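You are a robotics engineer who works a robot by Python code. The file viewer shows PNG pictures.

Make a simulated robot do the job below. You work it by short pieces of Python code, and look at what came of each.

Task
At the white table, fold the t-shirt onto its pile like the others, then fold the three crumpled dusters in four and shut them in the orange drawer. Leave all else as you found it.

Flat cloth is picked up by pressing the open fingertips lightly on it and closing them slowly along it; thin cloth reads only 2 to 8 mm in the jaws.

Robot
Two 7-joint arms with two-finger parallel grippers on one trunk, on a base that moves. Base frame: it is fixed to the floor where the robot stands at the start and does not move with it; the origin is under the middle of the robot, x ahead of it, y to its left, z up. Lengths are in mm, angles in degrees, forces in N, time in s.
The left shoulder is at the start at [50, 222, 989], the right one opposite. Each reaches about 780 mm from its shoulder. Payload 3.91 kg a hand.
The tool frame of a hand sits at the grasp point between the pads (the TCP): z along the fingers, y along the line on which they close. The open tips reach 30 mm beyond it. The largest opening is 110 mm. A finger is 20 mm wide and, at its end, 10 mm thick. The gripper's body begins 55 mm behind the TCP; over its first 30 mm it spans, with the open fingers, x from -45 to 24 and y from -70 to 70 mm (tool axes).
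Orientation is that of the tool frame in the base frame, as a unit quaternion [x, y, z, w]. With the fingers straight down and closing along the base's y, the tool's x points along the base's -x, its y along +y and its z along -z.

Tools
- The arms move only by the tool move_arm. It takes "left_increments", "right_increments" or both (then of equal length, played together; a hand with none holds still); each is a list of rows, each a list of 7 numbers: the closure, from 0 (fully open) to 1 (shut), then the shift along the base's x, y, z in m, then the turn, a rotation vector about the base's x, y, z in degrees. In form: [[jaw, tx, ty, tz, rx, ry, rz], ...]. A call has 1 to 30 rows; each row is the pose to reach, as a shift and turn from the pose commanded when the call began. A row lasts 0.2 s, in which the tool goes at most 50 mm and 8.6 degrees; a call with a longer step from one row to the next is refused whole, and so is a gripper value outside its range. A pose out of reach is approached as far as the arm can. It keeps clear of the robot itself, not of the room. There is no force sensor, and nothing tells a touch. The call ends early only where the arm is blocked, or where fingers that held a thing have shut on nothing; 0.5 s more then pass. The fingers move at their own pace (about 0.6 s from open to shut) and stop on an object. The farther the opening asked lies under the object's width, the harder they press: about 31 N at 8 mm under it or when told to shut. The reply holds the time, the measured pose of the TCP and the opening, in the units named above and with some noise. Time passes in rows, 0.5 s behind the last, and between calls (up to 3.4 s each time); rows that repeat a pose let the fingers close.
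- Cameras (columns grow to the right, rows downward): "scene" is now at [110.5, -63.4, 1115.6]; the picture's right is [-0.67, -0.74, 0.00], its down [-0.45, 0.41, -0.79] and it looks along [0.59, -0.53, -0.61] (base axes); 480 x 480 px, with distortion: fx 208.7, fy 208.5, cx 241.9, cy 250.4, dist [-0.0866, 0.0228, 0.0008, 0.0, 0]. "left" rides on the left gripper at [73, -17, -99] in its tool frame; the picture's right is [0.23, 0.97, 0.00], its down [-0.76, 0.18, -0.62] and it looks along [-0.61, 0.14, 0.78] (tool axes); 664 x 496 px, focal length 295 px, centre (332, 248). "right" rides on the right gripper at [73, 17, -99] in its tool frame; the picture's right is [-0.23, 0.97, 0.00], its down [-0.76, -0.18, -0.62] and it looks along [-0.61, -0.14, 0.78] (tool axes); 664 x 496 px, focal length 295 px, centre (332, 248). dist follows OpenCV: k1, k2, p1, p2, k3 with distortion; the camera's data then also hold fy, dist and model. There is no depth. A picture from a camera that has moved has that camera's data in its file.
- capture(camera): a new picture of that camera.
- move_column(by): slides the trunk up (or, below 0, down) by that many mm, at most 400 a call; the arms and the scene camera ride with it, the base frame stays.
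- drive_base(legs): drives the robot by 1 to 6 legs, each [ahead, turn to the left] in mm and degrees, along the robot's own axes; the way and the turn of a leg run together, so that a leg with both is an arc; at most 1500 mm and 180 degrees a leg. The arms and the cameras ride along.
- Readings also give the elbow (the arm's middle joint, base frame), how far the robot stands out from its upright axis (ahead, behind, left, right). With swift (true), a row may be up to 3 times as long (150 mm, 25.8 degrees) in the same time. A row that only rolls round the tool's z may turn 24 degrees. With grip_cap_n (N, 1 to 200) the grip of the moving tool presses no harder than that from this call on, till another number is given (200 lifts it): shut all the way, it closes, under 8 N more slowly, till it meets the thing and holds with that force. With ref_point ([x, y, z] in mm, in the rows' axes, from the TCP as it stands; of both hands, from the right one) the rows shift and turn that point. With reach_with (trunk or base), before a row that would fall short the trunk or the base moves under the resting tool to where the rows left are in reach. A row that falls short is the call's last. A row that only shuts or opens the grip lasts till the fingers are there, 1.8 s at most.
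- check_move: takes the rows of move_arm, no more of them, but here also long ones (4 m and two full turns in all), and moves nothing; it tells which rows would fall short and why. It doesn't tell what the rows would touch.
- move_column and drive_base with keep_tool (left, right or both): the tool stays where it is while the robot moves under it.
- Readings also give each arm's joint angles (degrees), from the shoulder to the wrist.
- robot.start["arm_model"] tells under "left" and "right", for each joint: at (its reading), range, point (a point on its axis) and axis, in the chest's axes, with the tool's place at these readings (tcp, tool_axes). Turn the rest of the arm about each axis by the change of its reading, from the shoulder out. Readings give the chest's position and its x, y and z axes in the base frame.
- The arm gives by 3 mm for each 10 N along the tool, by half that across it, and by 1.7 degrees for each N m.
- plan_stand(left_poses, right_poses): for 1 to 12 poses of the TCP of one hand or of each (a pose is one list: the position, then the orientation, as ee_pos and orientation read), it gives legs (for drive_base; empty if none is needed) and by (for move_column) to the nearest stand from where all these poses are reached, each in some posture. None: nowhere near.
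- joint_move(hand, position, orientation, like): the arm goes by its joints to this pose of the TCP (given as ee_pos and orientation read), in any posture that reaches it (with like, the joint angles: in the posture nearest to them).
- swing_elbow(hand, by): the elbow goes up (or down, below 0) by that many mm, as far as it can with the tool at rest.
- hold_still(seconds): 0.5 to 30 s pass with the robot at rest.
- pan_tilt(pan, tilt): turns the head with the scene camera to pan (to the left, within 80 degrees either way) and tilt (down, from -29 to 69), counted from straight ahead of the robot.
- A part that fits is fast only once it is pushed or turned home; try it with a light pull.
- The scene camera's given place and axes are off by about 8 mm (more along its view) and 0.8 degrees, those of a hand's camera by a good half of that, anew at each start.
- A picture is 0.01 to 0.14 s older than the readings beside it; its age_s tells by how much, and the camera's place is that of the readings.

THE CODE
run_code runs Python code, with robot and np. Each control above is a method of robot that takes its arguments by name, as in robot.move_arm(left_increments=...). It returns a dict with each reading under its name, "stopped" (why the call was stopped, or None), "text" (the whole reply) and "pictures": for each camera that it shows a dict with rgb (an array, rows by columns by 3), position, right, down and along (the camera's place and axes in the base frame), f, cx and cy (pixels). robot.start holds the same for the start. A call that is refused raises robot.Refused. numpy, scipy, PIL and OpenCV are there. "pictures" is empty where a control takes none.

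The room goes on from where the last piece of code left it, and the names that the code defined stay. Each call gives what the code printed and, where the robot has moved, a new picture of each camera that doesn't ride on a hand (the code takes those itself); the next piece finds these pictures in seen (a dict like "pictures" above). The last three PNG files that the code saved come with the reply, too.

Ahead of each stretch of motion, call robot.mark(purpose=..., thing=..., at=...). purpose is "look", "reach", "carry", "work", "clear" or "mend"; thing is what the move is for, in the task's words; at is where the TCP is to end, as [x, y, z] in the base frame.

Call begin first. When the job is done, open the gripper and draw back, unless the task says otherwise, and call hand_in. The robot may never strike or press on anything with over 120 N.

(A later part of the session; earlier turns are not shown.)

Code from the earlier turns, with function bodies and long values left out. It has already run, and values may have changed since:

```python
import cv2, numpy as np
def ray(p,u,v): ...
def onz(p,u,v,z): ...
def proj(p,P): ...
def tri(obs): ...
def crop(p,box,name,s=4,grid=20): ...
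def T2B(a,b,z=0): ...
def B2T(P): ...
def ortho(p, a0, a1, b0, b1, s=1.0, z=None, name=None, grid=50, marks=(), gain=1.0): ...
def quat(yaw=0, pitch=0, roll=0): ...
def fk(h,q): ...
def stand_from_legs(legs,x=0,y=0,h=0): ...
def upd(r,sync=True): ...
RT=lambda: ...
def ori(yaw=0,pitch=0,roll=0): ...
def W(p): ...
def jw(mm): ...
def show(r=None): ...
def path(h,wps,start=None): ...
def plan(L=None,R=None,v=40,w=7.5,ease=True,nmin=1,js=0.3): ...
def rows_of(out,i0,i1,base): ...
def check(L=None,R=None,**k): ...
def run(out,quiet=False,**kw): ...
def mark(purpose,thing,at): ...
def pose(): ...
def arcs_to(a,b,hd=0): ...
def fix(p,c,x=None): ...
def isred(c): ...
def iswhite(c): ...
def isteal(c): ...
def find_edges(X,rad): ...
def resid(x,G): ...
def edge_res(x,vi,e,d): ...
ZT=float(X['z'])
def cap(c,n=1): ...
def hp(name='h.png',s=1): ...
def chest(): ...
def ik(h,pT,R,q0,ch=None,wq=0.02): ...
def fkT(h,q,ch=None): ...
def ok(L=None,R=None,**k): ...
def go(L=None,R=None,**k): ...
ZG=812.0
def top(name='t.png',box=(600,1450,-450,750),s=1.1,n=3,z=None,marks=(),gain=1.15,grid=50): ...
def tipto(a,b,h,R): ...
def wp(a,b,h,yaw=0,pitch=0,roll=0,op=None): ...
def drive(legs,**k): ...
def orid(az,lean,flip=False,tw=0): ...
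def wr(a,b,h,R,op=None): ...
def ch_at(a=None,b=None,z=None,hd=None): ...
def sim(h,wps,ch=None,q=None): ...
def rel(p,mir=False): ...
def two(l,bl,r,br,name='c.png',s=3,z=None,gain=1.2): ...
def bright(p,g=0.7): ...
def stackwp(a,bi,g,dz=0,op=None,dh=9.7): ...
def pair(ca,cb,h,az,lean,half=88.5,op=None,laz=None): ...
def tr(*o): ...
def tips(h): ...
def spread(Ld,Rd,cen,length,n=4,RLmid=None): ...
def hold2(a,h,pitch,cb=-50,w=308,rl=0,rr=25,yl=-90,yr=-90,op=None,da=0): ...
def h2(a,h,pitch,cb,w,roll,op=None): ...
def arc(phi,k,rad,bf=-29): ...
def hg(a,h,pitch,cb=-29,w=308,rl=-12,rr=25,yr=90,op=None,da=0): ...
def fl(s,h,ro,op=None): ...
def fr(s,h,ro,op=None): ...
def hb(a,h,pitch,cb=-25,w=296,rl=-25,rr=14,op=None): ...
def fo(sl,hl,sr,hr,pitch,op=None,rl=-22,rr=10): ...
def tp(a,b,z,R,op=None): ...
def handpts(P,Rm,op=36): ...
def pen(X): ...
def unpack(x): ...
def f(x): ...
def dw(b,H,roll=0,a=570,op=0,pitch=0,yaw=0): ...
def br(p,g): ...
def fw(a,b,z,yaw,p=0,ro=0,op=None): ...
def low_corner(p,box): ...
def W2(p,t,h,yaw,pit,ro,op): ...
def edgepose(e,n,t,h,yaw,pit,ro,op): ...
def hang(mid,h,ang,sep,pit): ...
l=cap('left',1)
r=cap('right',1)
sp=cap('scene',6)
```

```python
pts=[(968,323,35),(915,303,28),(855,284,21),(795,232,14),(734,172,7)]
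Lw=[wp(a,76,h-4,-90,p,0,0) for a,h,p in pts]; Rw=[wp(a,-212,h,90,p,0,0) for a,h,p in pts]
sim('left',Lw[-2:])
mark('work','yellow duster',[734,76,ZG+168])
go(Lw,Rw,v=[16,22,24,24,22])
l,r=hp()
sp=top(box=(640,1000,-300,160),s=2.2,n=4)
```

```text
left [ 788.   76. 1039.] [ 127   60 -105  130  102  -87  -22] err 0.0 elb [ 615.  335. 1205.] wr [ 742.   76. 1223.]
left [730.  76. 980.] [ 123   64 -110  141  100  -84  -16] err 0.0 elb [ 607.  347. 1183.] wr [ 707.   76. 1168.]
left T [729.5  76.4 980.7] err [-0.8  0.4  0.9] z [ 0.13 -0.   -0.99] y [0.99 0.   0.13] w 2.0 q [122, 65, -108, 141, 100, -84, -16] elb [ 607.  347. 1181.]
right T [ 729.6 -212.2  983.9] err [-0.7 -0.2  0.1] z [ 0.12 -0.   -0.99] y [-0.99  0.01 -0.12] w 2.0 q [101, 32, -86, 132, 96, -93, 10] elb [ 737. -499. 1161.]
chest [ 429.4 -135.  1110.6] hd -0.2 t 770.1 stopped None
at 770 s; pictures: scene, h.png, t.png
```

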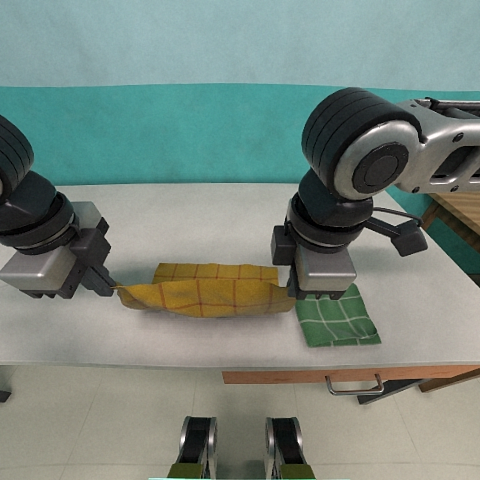

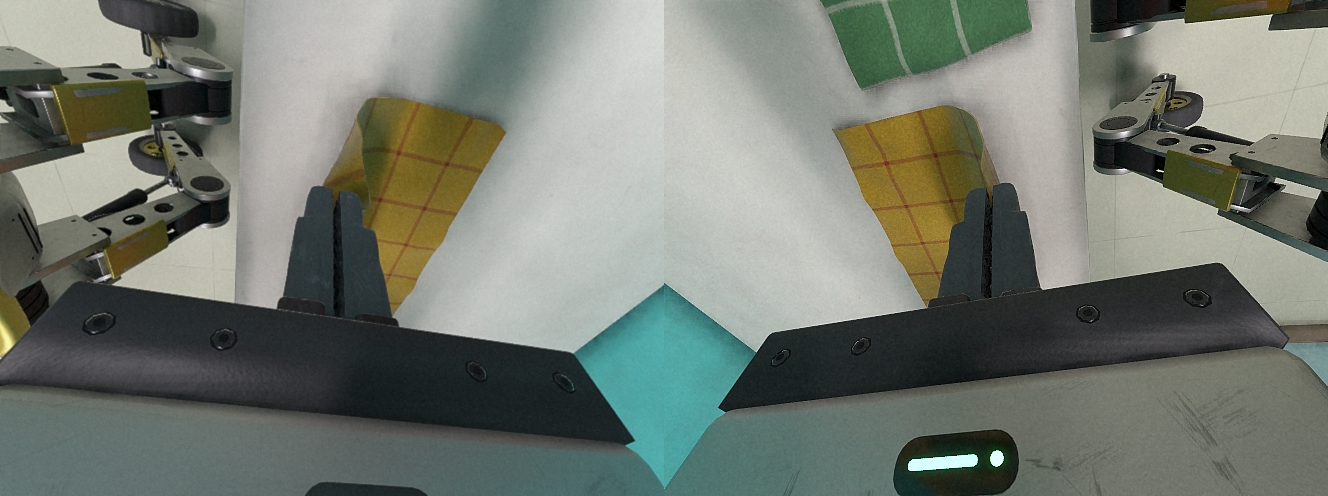

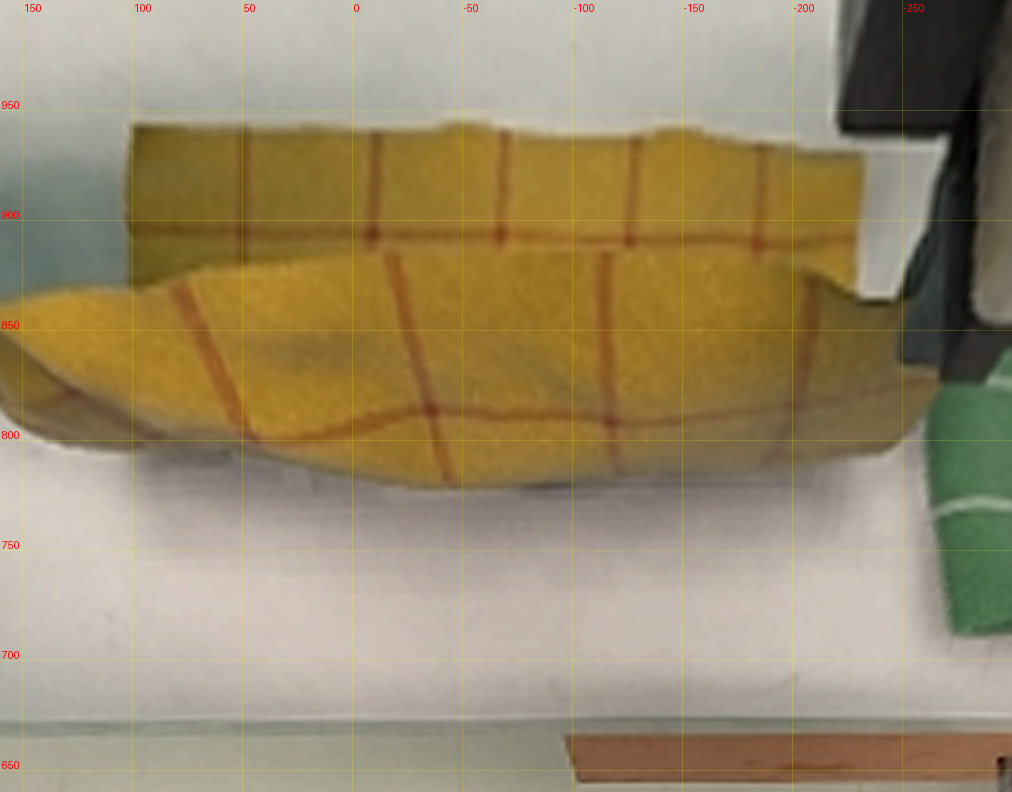

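```python
l=cap('left',3); r=cap('right',3)
two(l,(740,970,10,140),r,(740,970,-270,-140),s=4,z=ZT+1,gain=1.4)
```

```text
at 770 s; pictures: a.png, b.png, c.png
```

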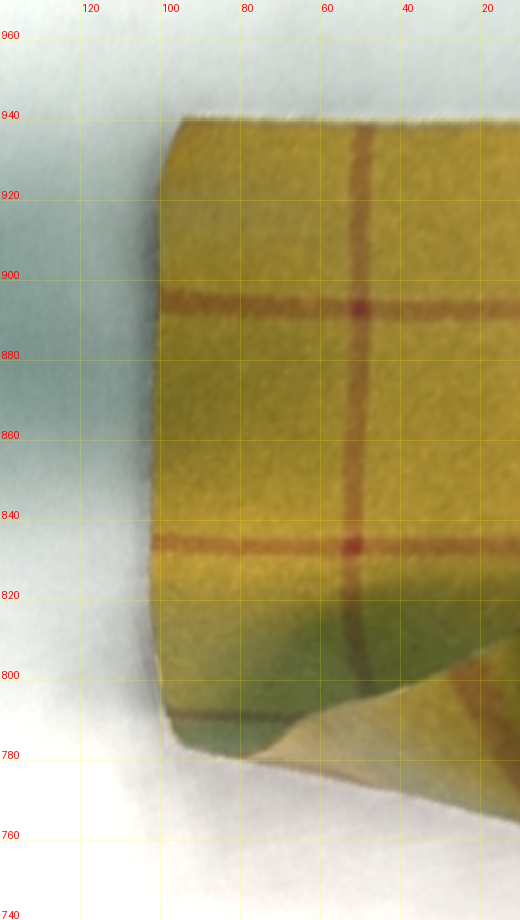

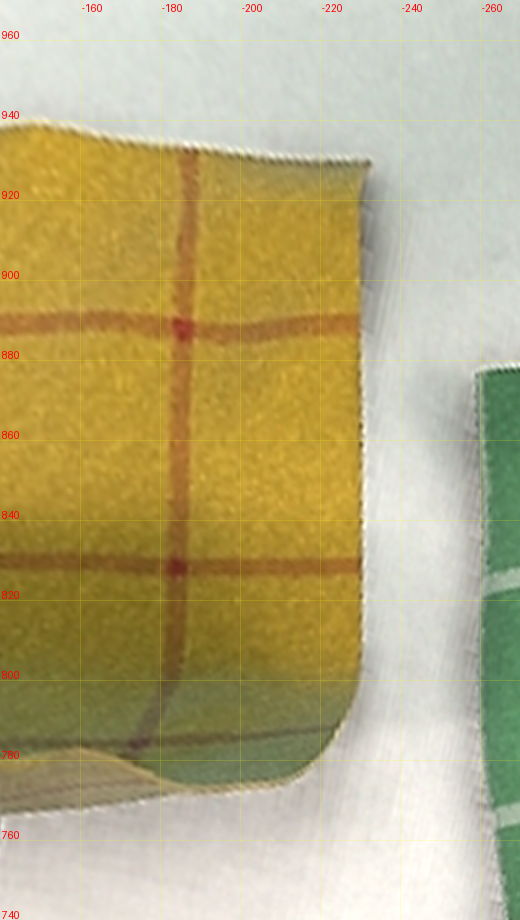

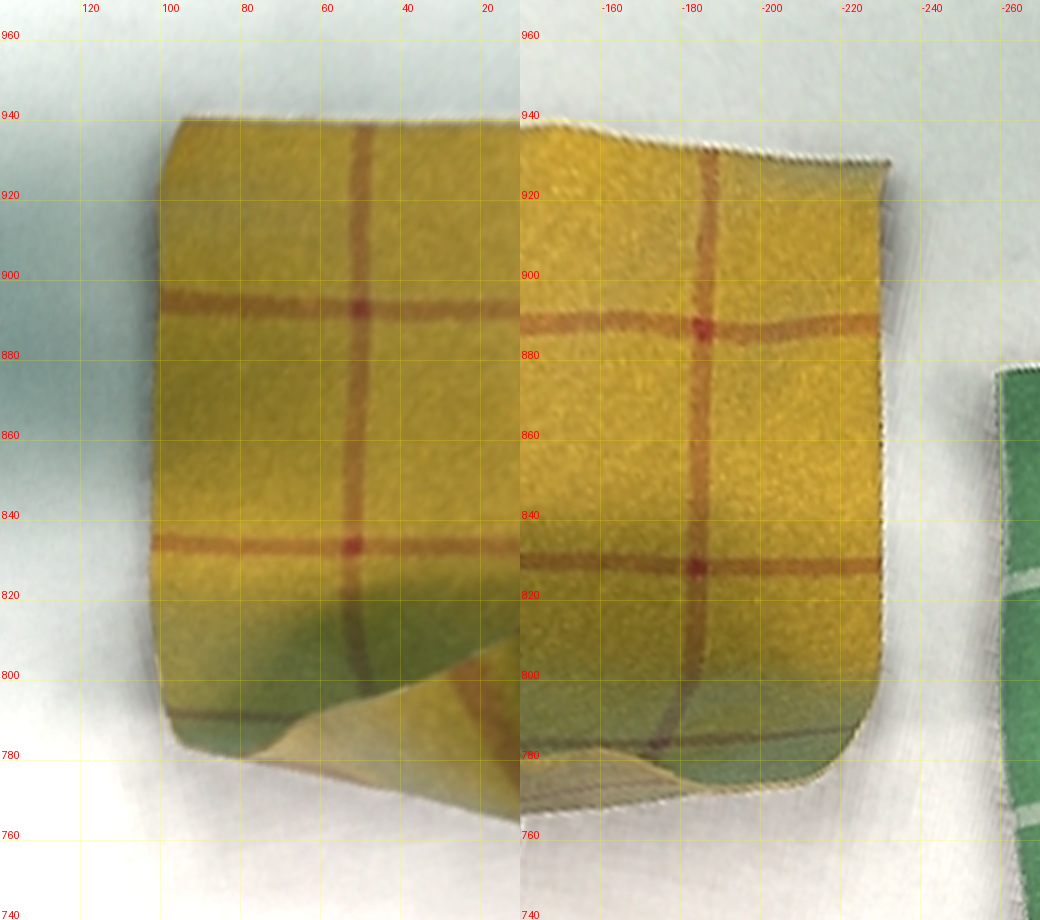

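```python
Lw=[wp(768,80,151,-90,3,0,0),wp(795,83,136,-90,0,0,0),wp(837,85,105,-90,-6,0,0),wp(884,86,58,-90,-13,0,0),wp(912,86,27,-90,-18,0,0)]
Rw=[wp(764,-213,155,90,3,0,0),wp(790,-213,139,90,0,0,0),wp(832,-214,107,90,-6,0,0),wp(879,-214,60,90,-13,0,0),wp(908,-214,27,90,-18,0,0)]
mark('work','yellow duster',[912,86,ZG+27])
go(Lw,Rw,v=20)
l=cap('left',2); r=cap('right',2)
two(l,(740,970,10,140),r,(740,970,-270,-140),s=4,z=ZT+2,gain=1.4)
sp=top(box=(700,1000,-300,160),s=2.4,n=4)
l,r=hp()
```

```text
left T [920.4  85.5 838. ] err [-0.9 -0.5  0.5] z [-0.31 -0.   -0.95] y [ 0.95 -0.   -0.31] w 2.0 q [93, 31, -114, 69, 111, -85, -57] elb [ 744.  225. 1114.]
right T [ 916.7 -214.3  837.7] err [-0.6 -0.3  0.2] z [-0.31 -0.   -0.95] y [-0.95 -0.    0.31] w 2.0 q [82, 14, -94, 61, 99, -93, -43] elb [ 769. -411. 1064.]
chest [ 429.4 -135.1 1108.8] hd -0.2 t 773.6 stopped None
at 774 s; pictures: scene, c.png, t.png, h.png
```

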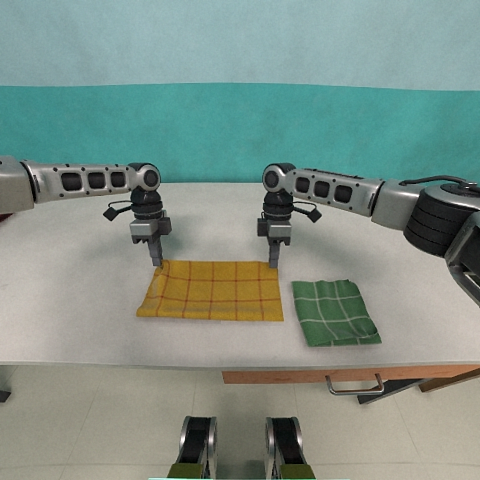

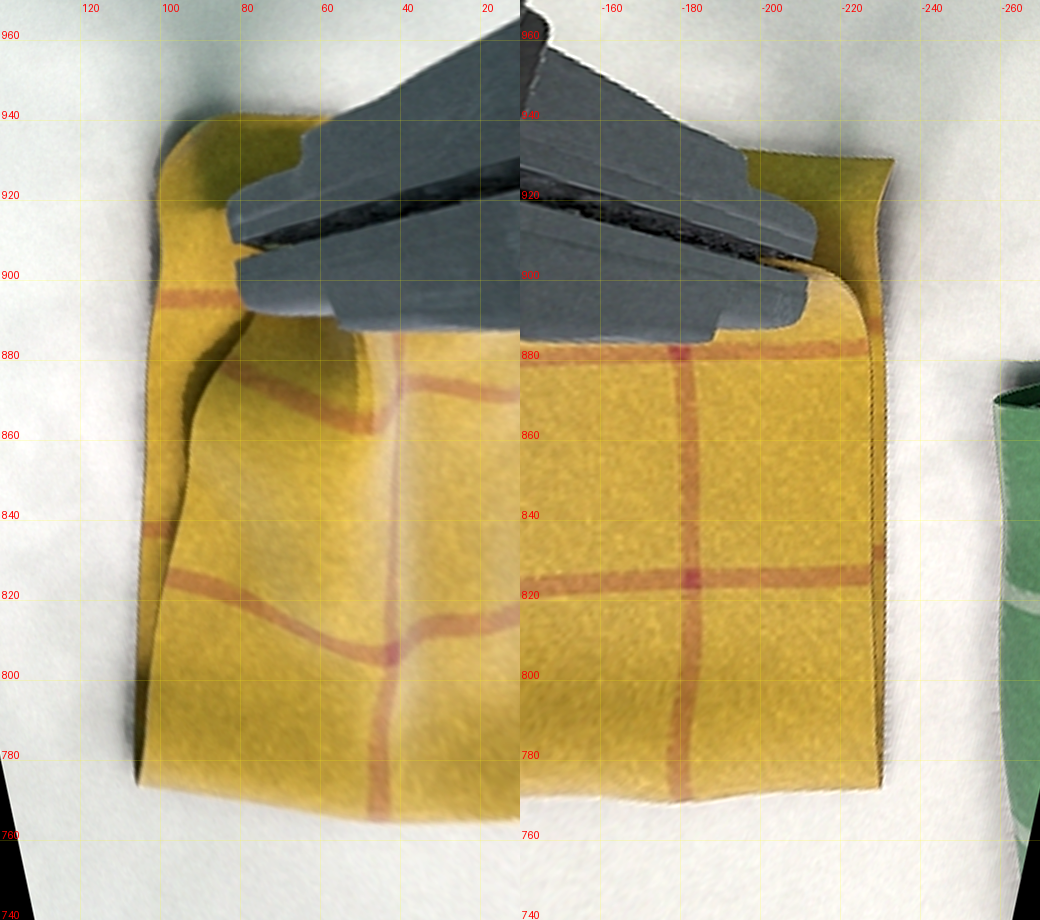

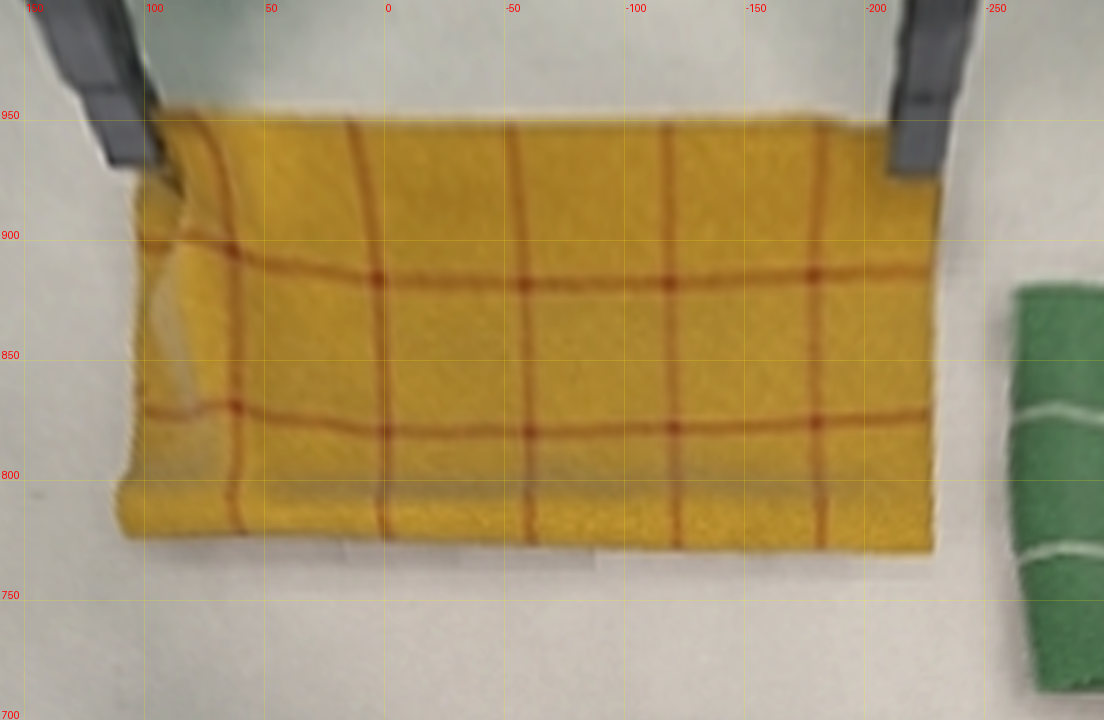

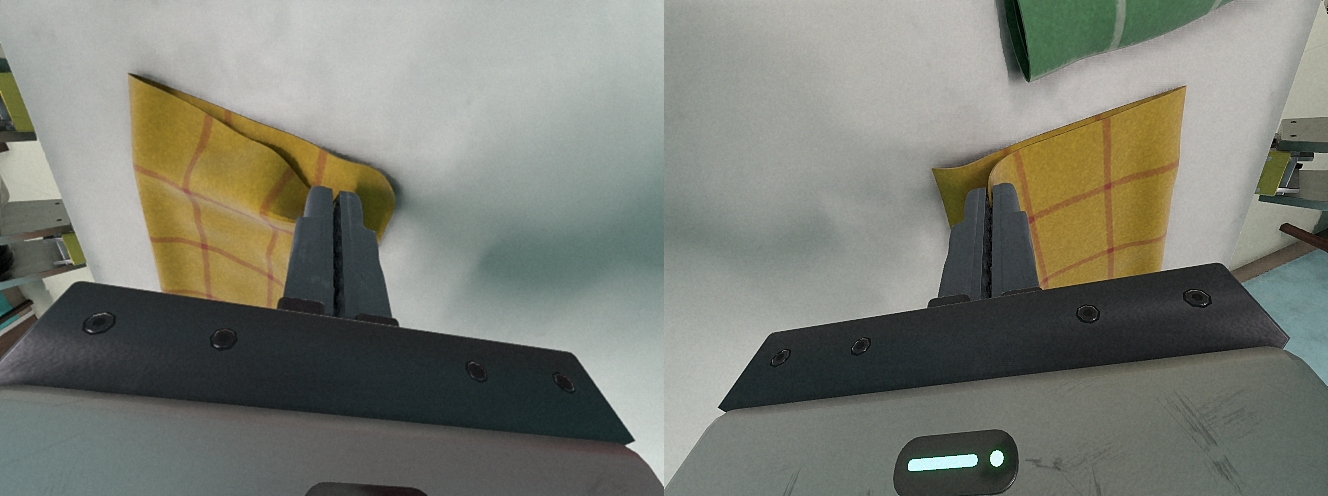

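```python
mark('work','yellow duster',[927,86,ZG+11])
go([wp(926,86,12,-90,-22,0,0)],[wp(918,-215,11,90,-22,0,0)],v=10,ease=False,quiet=True)
mark('clear','yellow duster',[958,92,ZG+70])
Lw=[wp(941,88,17,-90,-22,0,30),wp(956,92,22,-90,-20,0,34),wp(958,96,68,-95,-8,0,40)]
Rw=[wp(934,-215,16,90,-22,0,30),wp(949,-215,21,90,-20,0,34),wp(948,-215,68,85,-8,0,42)]
go(Lw,Rw,v=[10,12,26],js=0.15,ease=False)
l=cap('left',2); r=cap('right',2)
two(l,(740,970,10,140),r,(740,970,-270,-140),s=4,z=ZT+2,gain=1.4)
sp=top(box=(700,1000,-300,160),s=2.4,n=4)
l,r=hp()
```

```text
left T [961.8  96.3 880.7] err [-0.4  0.3  1. ] z [-0.14 -0.   -0.99] y [ 0.99 -0.09 -0.13] w 39.8 q [98, 32, -113, 68, 108, -82, -64] elb [ 740.  230. 1138.]
right T [ 951.6 -215.   880. ] err [-0.6 -0.   0.3] z [-0.13  0.   -0.99] y [-0.99  0.09  0.13] w 41.7 q [87, 15, -94, 63, 96, -90, -37] elb [ 771. -416. 1095.]
chest [ 429.8 -135.  1109.7] hd -0.2 t 776.4 stopped None
at 776 s; pictures: scene, c.png, t.png, h.png
```

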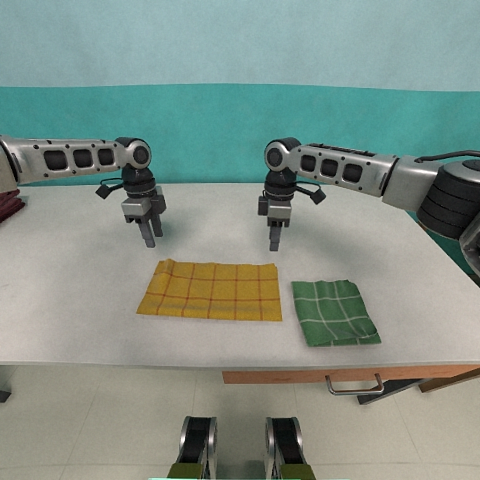

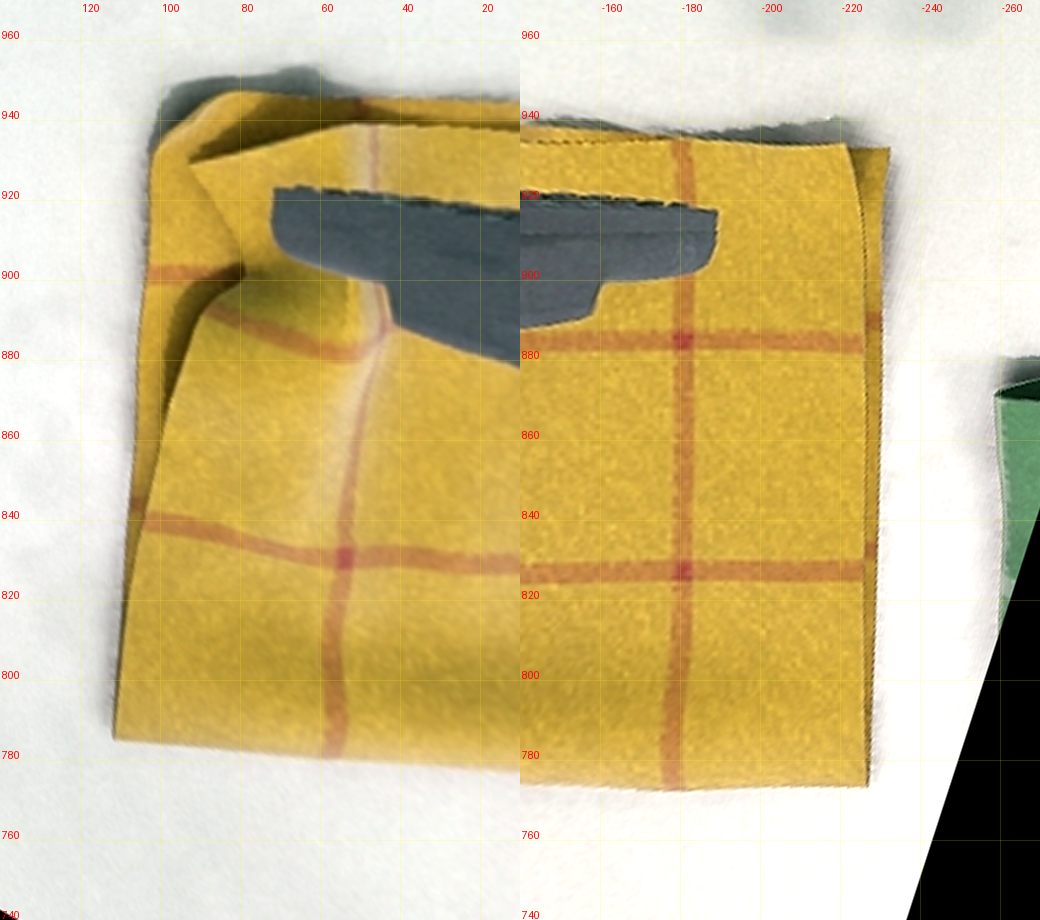

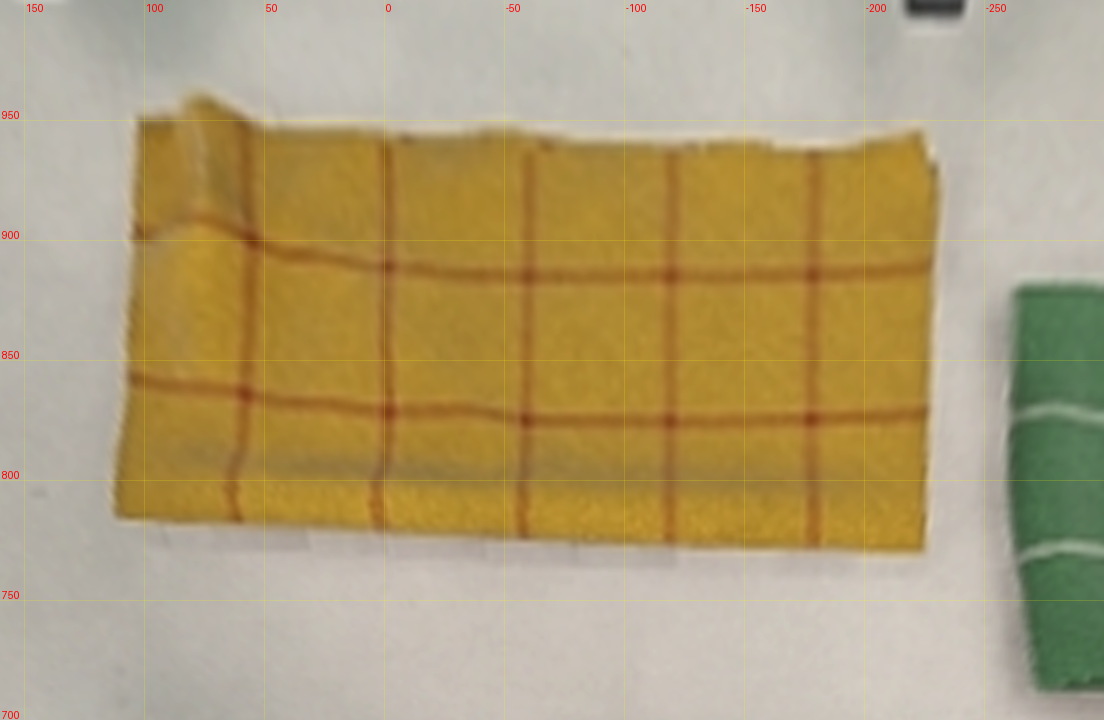

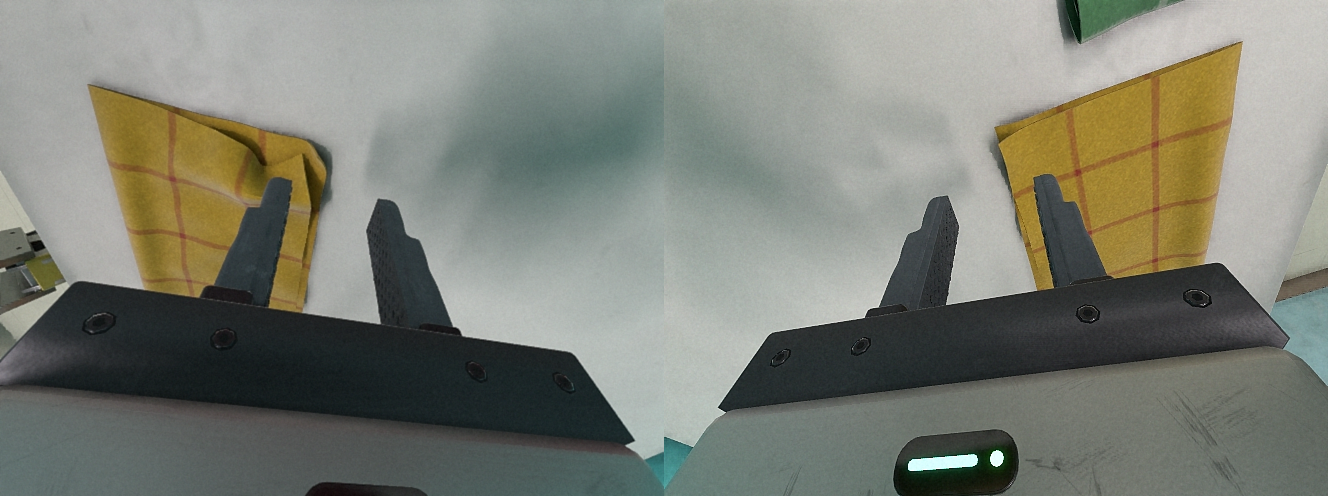

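```python
mark('work','yellow duster',[909,112,ZG+4])
Lw=[wp(925,50,52,-92,-2,4,40),wp(903,22,18,-92,0,8,40),wp(902,30,4.5,-92,0,10,40)]
Rw=[wp(890,-218,66,62,-5,0,40),wp(835,-220,58,35,-2,0,38),wp(808,-221,52,20,-1,1,37)]
go(Lw,Rw,v=[28,24,12],quiet=True)
go([wp(905,70,3.8,-92,0,10,40),wp(909,112,3.5,-92,0,10,40),wp(909,118,30,-96,0,8,40)],[wp(795,-220,45,10,-1,1,36),wp(788,-219,36,1,-1,1.5,36),wp(787,-219,30,-2,-1,1.5,36)],v=[14,14,16],ease=False)
sp=top(box=(700,1000,-300,160),s=2.4,n=4)
l,r=hp()
```

```text
left T [908.8 114.1 843.1] err [-0.2  0.3  1.4] z [-0.    0.14 -0.99] y [ 0.99 -0.1  -0.02] w 39.8 q [102, 40, -123, 92, 94, -71, -47] elb [ 715.  266. 1148.]
right T [ 786.6 -220.1  842. ] err [-0.9 -0.3  0. ] z [-0.01  0.03 -1.  ] y [0.04 1.   0.03] w 35.9 q [85, 33, -99, 116, 82, -79, 85] elb [ 737. -505. 1081.]
chest [ 429.4 -135.1 1108.3] hd -0.2 t 780.9 stopped None
at 781 s; pictures: scene, t.png, h.png
```

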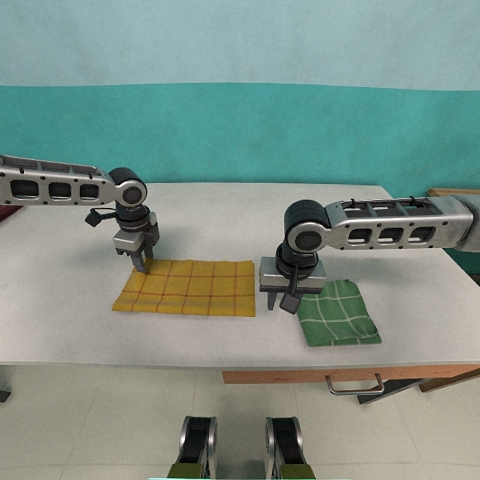

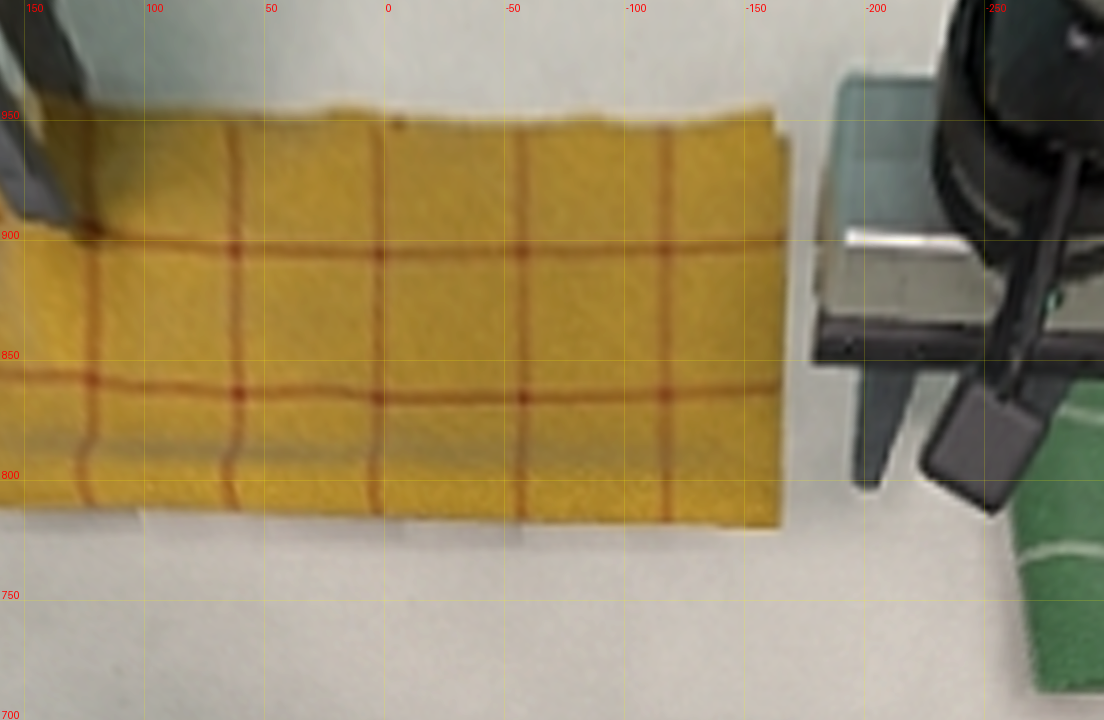

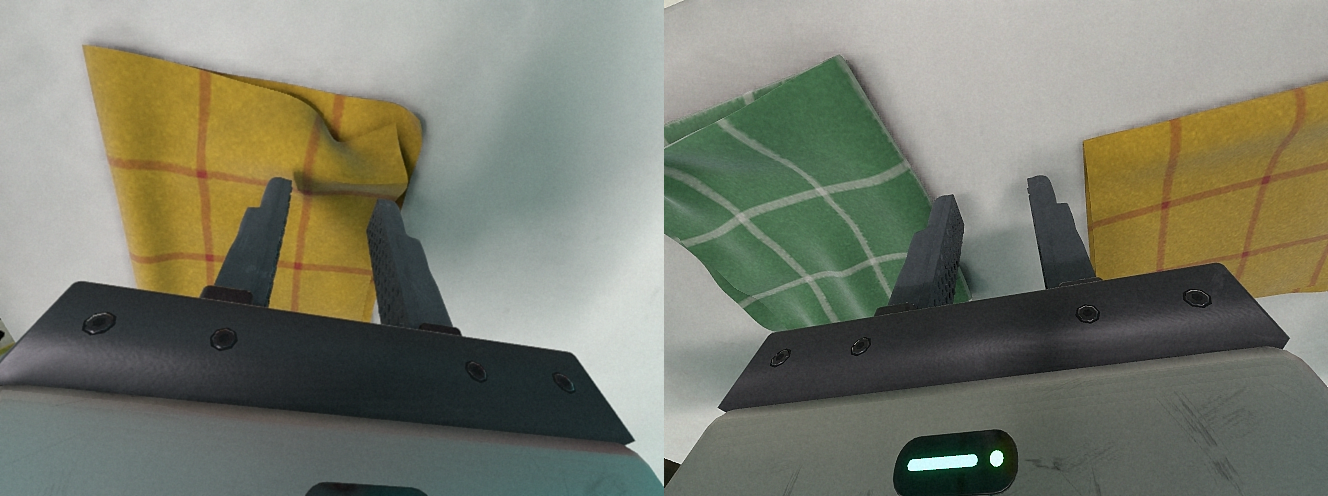

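```python
mark('reach','yellow duster',[930,-154,ZG+28])
Lw=[wp(912,90,58,-108,0,4,39),wp(925,-40,62,-150,1,2,37),wp(931,-154,30,-181.5,1,1.5,36)]
Rw=[wp(788,-215,32,-2,-1,1.5,36),wp(791,-185,36,-2,-1,1.5,36),wp(795,-152,32,-1.5,-1,1.5,36)]
sim('left',Lw); sim('right',Rw)
go(Lw,Rw,v=[30,40,32],w=8)
l=cap('left',3); r=cap('right',3)
two(l,(880,990,-210,-100),r,(750,860,-210,-100),s=6,z=ZT+1.5,gain=1.3)
l2,r2=hp()
```

```text
left [912.  88. 870.] [ 104   40 -119   92   98  -73  -59] err 0.0 elb [ 716.  264. 1155.] wr [ 912.   75. 1059.]
left [924. -41. 874.] [  99   22 -113   84   99  -74  -91] err 0.0 elb [ 761.  178. 1147.] wr [ 921.  -48. 1064.]
left [ 930. -155.  842.] [  92    1 -110   65   99  -74 -119] err 0.0 elb [ 778.   74. 1112.] wr [ 927. -160. 1032.]
right [ 789. -216.  844.] [ 85  32 -99 115  82 -80  85] err 0.0 elb [ 739. -501. 1081.] wr [ 792. -221. 1034.]
right [ 792. -186.  848.] [ 85  26 -98 111  83 -81  87] err 0.0 elb [ 752. -473. 1081.] wr [ 795. -191. 1038.]
right [ 796. -153.  844.] [ 84  20 -98 106  83 -81  88] err 0.0 elb [ 763. -441. 1077.] wr [ 799. -158. 1034.]
left T [ 930.  -155.2  843. ] err [-0.4 -0.4  1. ] z [ 0.02  0.03 -1.  ] y [-0.03 -1.   -0.03] w 36.7 q [92, 1, -109, 65, 98, -75, -120] elb [ 779.   74. 1111.]
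right T [ 795.  -152.9  844.3] err [-0.5 -0.1  0.3] z [-0.02  0.03 -1.  ] y [0.03 1.   0.03] w 35.9 q [84, 20, -98, 106, 83, -81, 88] elb [ 763. -441. 1075.]
chest [ 429.5 -135.2 1109.2] hd -0.2 t 783.7 stopped None
at 784 s; pictures: scene, b.png, c.png, h.png
```

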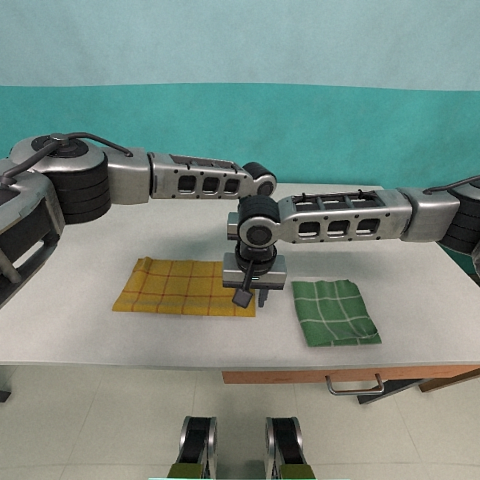

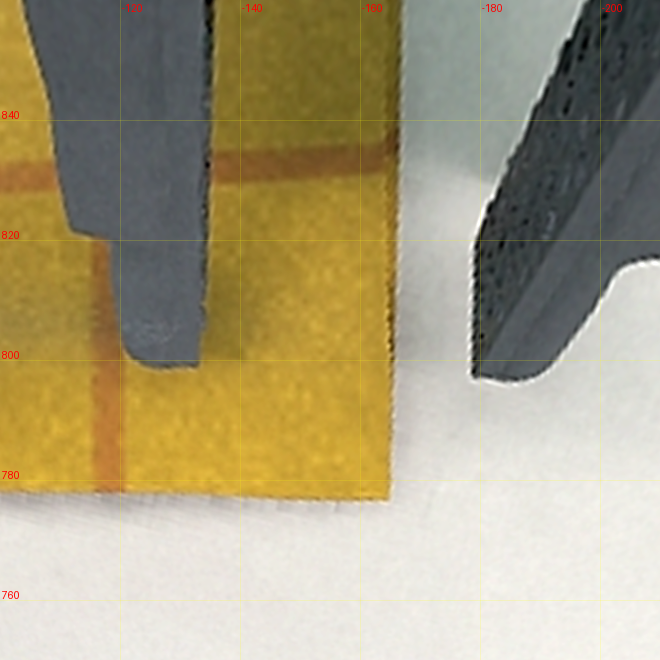

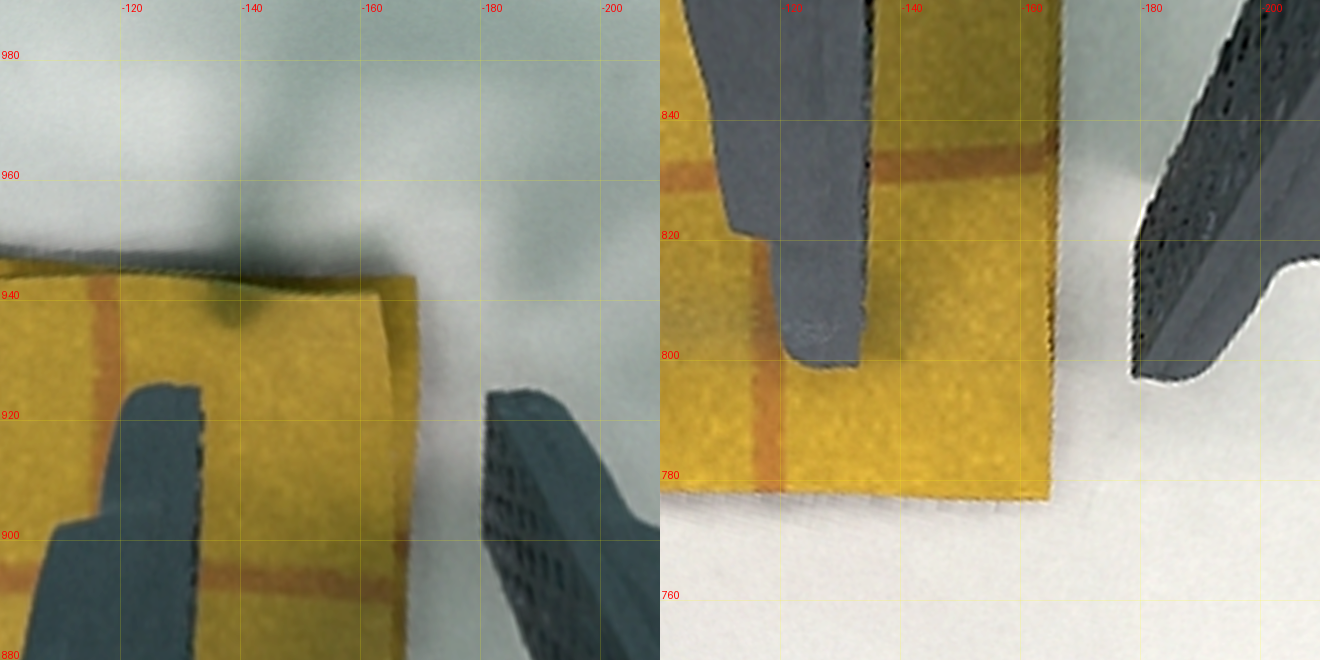

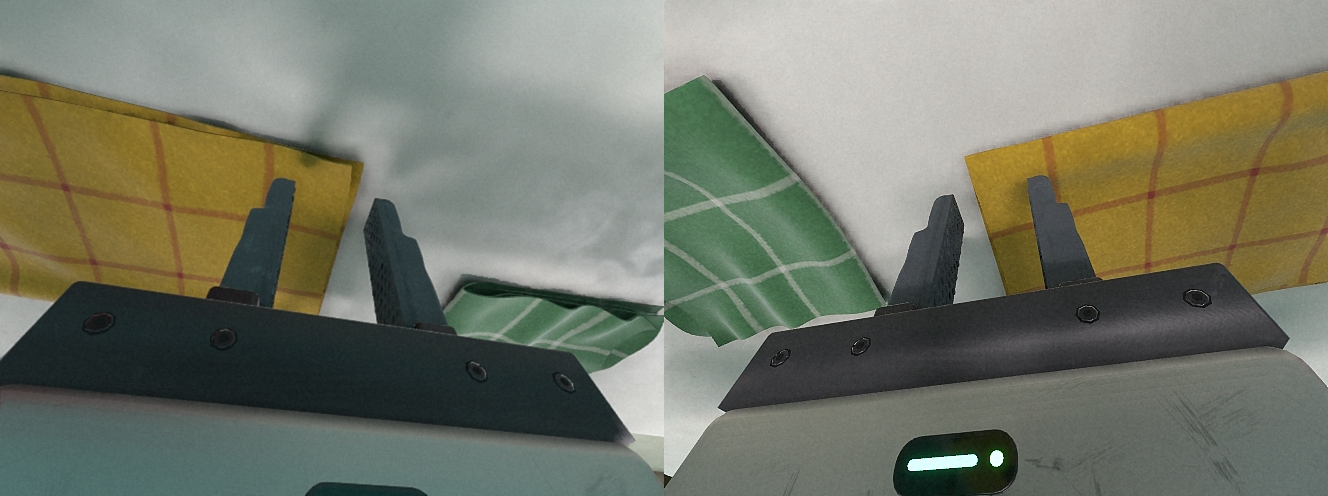

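```python
eF=np.array([930,-169.]); eN=np.array([792.5,-165.5]); nn=np.array([0.025,1.0])
mark('reach','yellow duster',[930,-157,ZG-5])
go([edgepose(eF,nn,12.5,9,-181.5,1,2,36),edgepose(eF,nn,12.5,-4.8,-181.5,1,2,36)],[edgepose(eN,nn,12,9,-1.5,0,1.8,36),edgepose(eN,nn,12,-4.5,-1.5,0,1.8,36)],v=[15,10],ease=False,quiet=True)
mark('work','yellow duster',[930,-136,ZG+25])
rr=go([edgepose(eF,nn,21.5,-4.6,-181.5,1,3.6,18),edgepose(eF,nn,29.5,-3.6,-181.5,1,6,0)],[edgepose(eN,nn,21,-4.4,-1.5,0,3.3,18),edgepose(eN,nn,28.5,-3.5,-1.5,0,5.5,0)],js=0.05,ease=False)
if rr['left_width']>1 and rr['right_width']>1:
    go([edgepose(eF,nn,29,28,-181.5,1,4,0)],[edgepose(eN,nn,28,28,-1.5,0,4,0)],v=13,ease=False)
l=cap('left',2); r=cap('right',2)
crop(br(l,1.5),(170,110,430,330),'a.png',4); crop(br(r,1.5),(250,110,510,330),'b.png',4)
sp=cap('scene',4); crop(br(sp,1.3),(100,230,320,350),'s.png',5)
```

```text
left T [ 929.1 -144.2  812. ] err [-1.1 -1.6  3.8] z [ 0.02  0.1  -0.99] y [-0.03 -0.99 -0.1 ] w 5.9 q [89, -1, -113, 62, 97, -74, -119] elb [ 777.   64. 1098.]
right T [ 793.7 -140.5  811.5] err [ 0.5 -0.6  3.1] z [ 0.01  0.1  -1.  ] y [0.03 0.99 0.1 ] w 2.7 q [79, 20, -99, 105, 76, -75, 89] elb [ 759. -441. 1052.]
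chest [ 428.7 -135.3 1110.7] hd -0.2 t 786.4 stopped None
left T [ 929.4 -141.7  840.7] err [-0.8  0.4  0.8] z [ 0.02  0.07 -1.  ] y [-0.03 -1.   -0.07] w 3.1 q [92, 2, -110, 66, 98, -76, -119] elb [ 779.   80. 1113.]
right T [ 792.8 -139.6  839.8] err [-0.4  0.  -0.1] z [ 0.    0.07 -1.  ] y [0.03 1.   0.07] w 2.7 q [83, 19, -98, 106, 81, -78, 90] elb [ 763. -438. 1071.]
chest [ 429.5 -135.1 1108.6] hd -0.2 t 787.9 stopped None
at 788 s; pictures: scene, a.png, b.png, s.png
```

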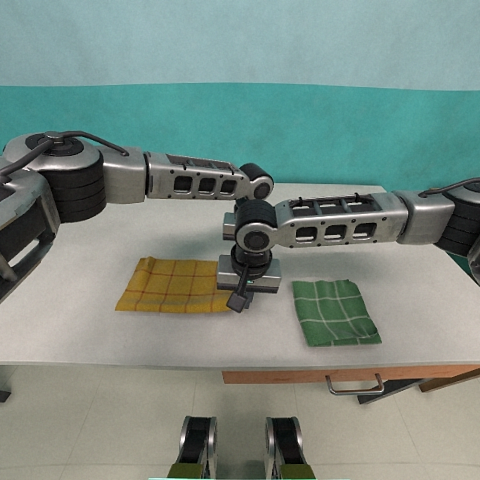

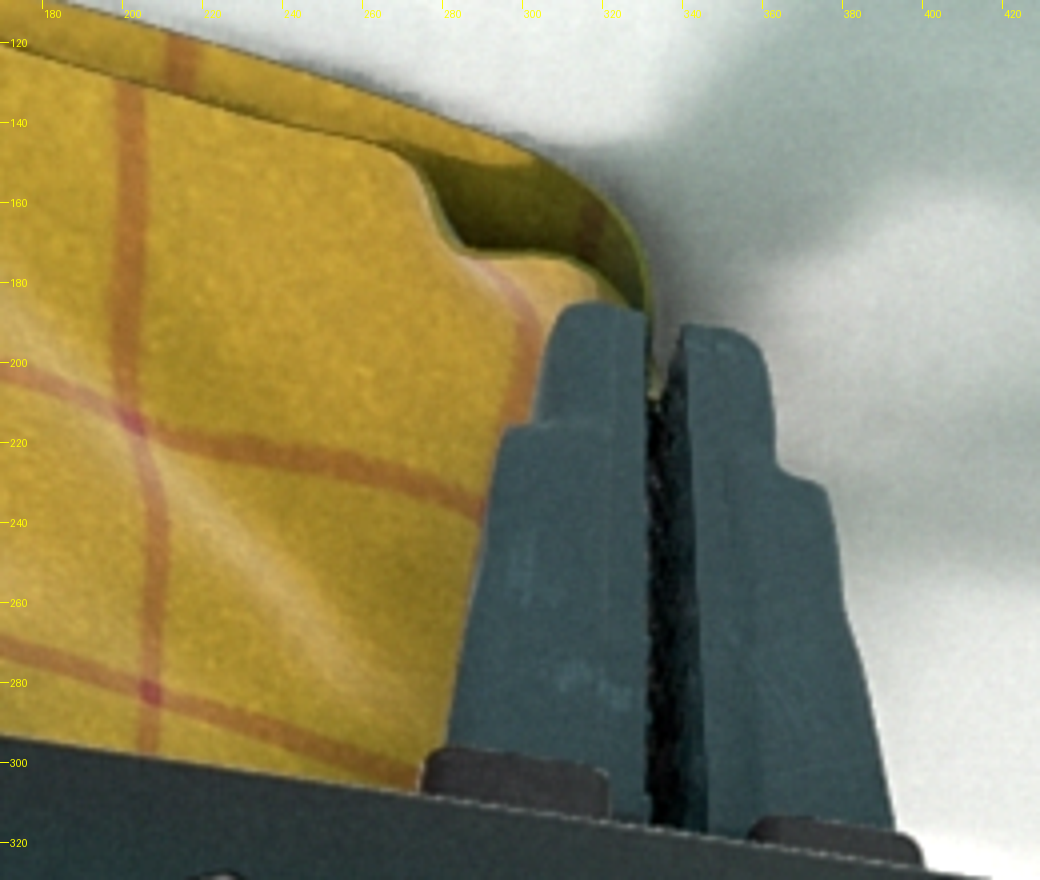

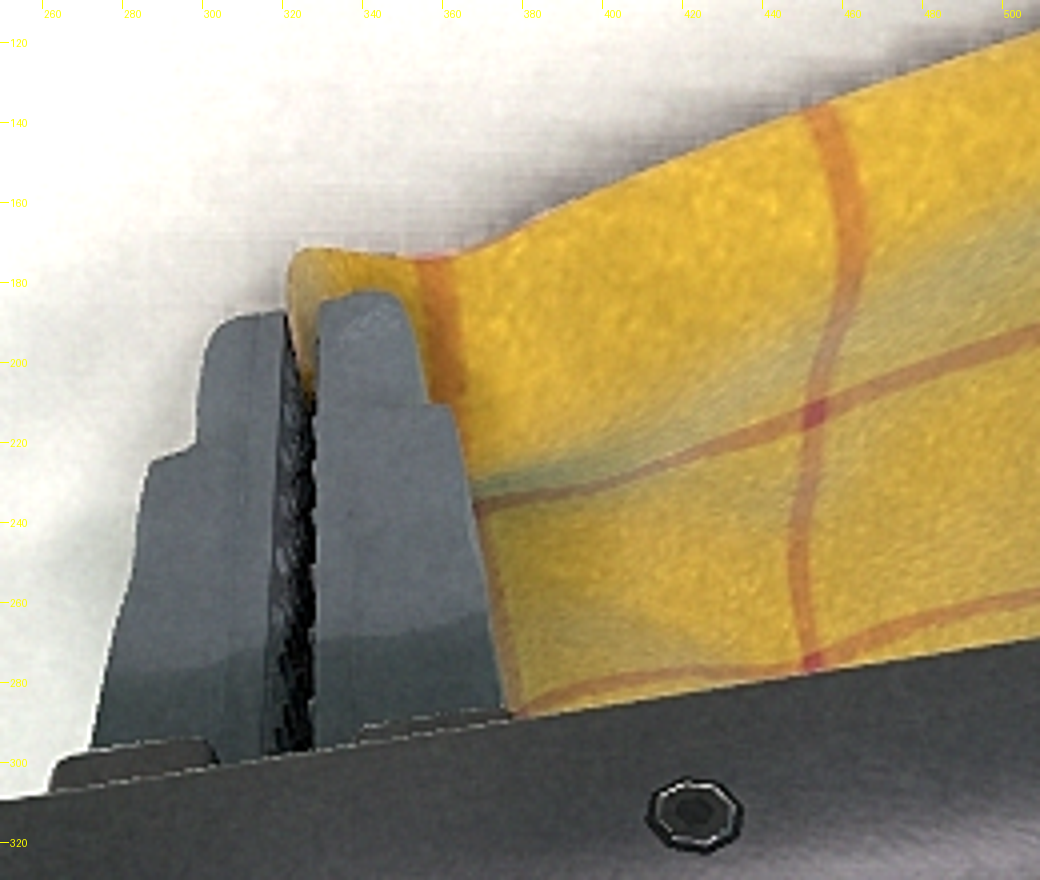

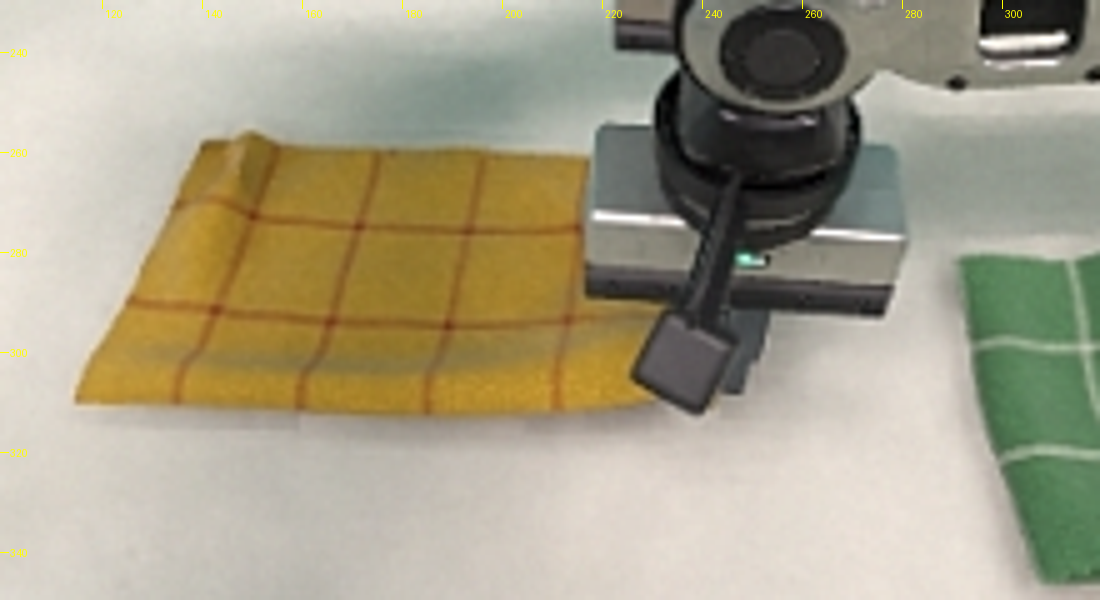

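```python
pts=[(-160,62,0),(-195,116,-3),(-218,152,-4)]
Lw=[wp(930.5+0.03*(b+140),b-2,h,-181.5,1,ro,0) for b,h,ro in pts]
Rw=[wp(793+0.03*(b+140),b,h,-1.5,0,ro,0) for b,h,ro in pts]
sim('left',Lw)
mark('work','yellow duster',[928,-218,ZG+152])
go(Lw,Rw,v=[20,24,20])
l,r=hp()
sp=top(box=(700,1000,-300,160),s=2.4,n=4)
```

```text
left [ 929. -162.  874.] [  94    2 -107   66  100  -76 -119] err 0.0 elb [ 778.   78. 1126.] wr [ 926. -162. 1064.]
left [ 928. -195.  928.] [  98   -1 -102   62  104  -80 -119] err 0.0 elb [ 775.   59. 1148.] wr [ 925. -185. 1118.]
left [ 928. -218.  964.] [ 101   -5 -100   57  106  -83 -120] err 0.0 elb [ 770.   39. 1162.] wr [ 924. -205. 1153.]
left T [ 927.  -218.   964.3] err [-0.6 -0.1  0.4] z [ 0.02 -0.07 -1.  ] y [-0.03 -1.    0.07] w 3.1 q [101, -5, -99, 58, 106, -83, -120] elb [ 770.   40. 1162.]
right T [ 790.1 -215.9  964.4] err [-0.6 -0.   0.5] z [-0.   -0.07 -1.  ] y [ 0.03  1.   -0.07] w 2.7 q [98, 30, -90, 114, 98, -95, 86] elb [ 744. -488. 1146.]
chest [ 429.5 -135.1 1109.3] hd -0.2 t 790.0 stopped None
at 790 s; pictures: scene, h.png, t.png
```

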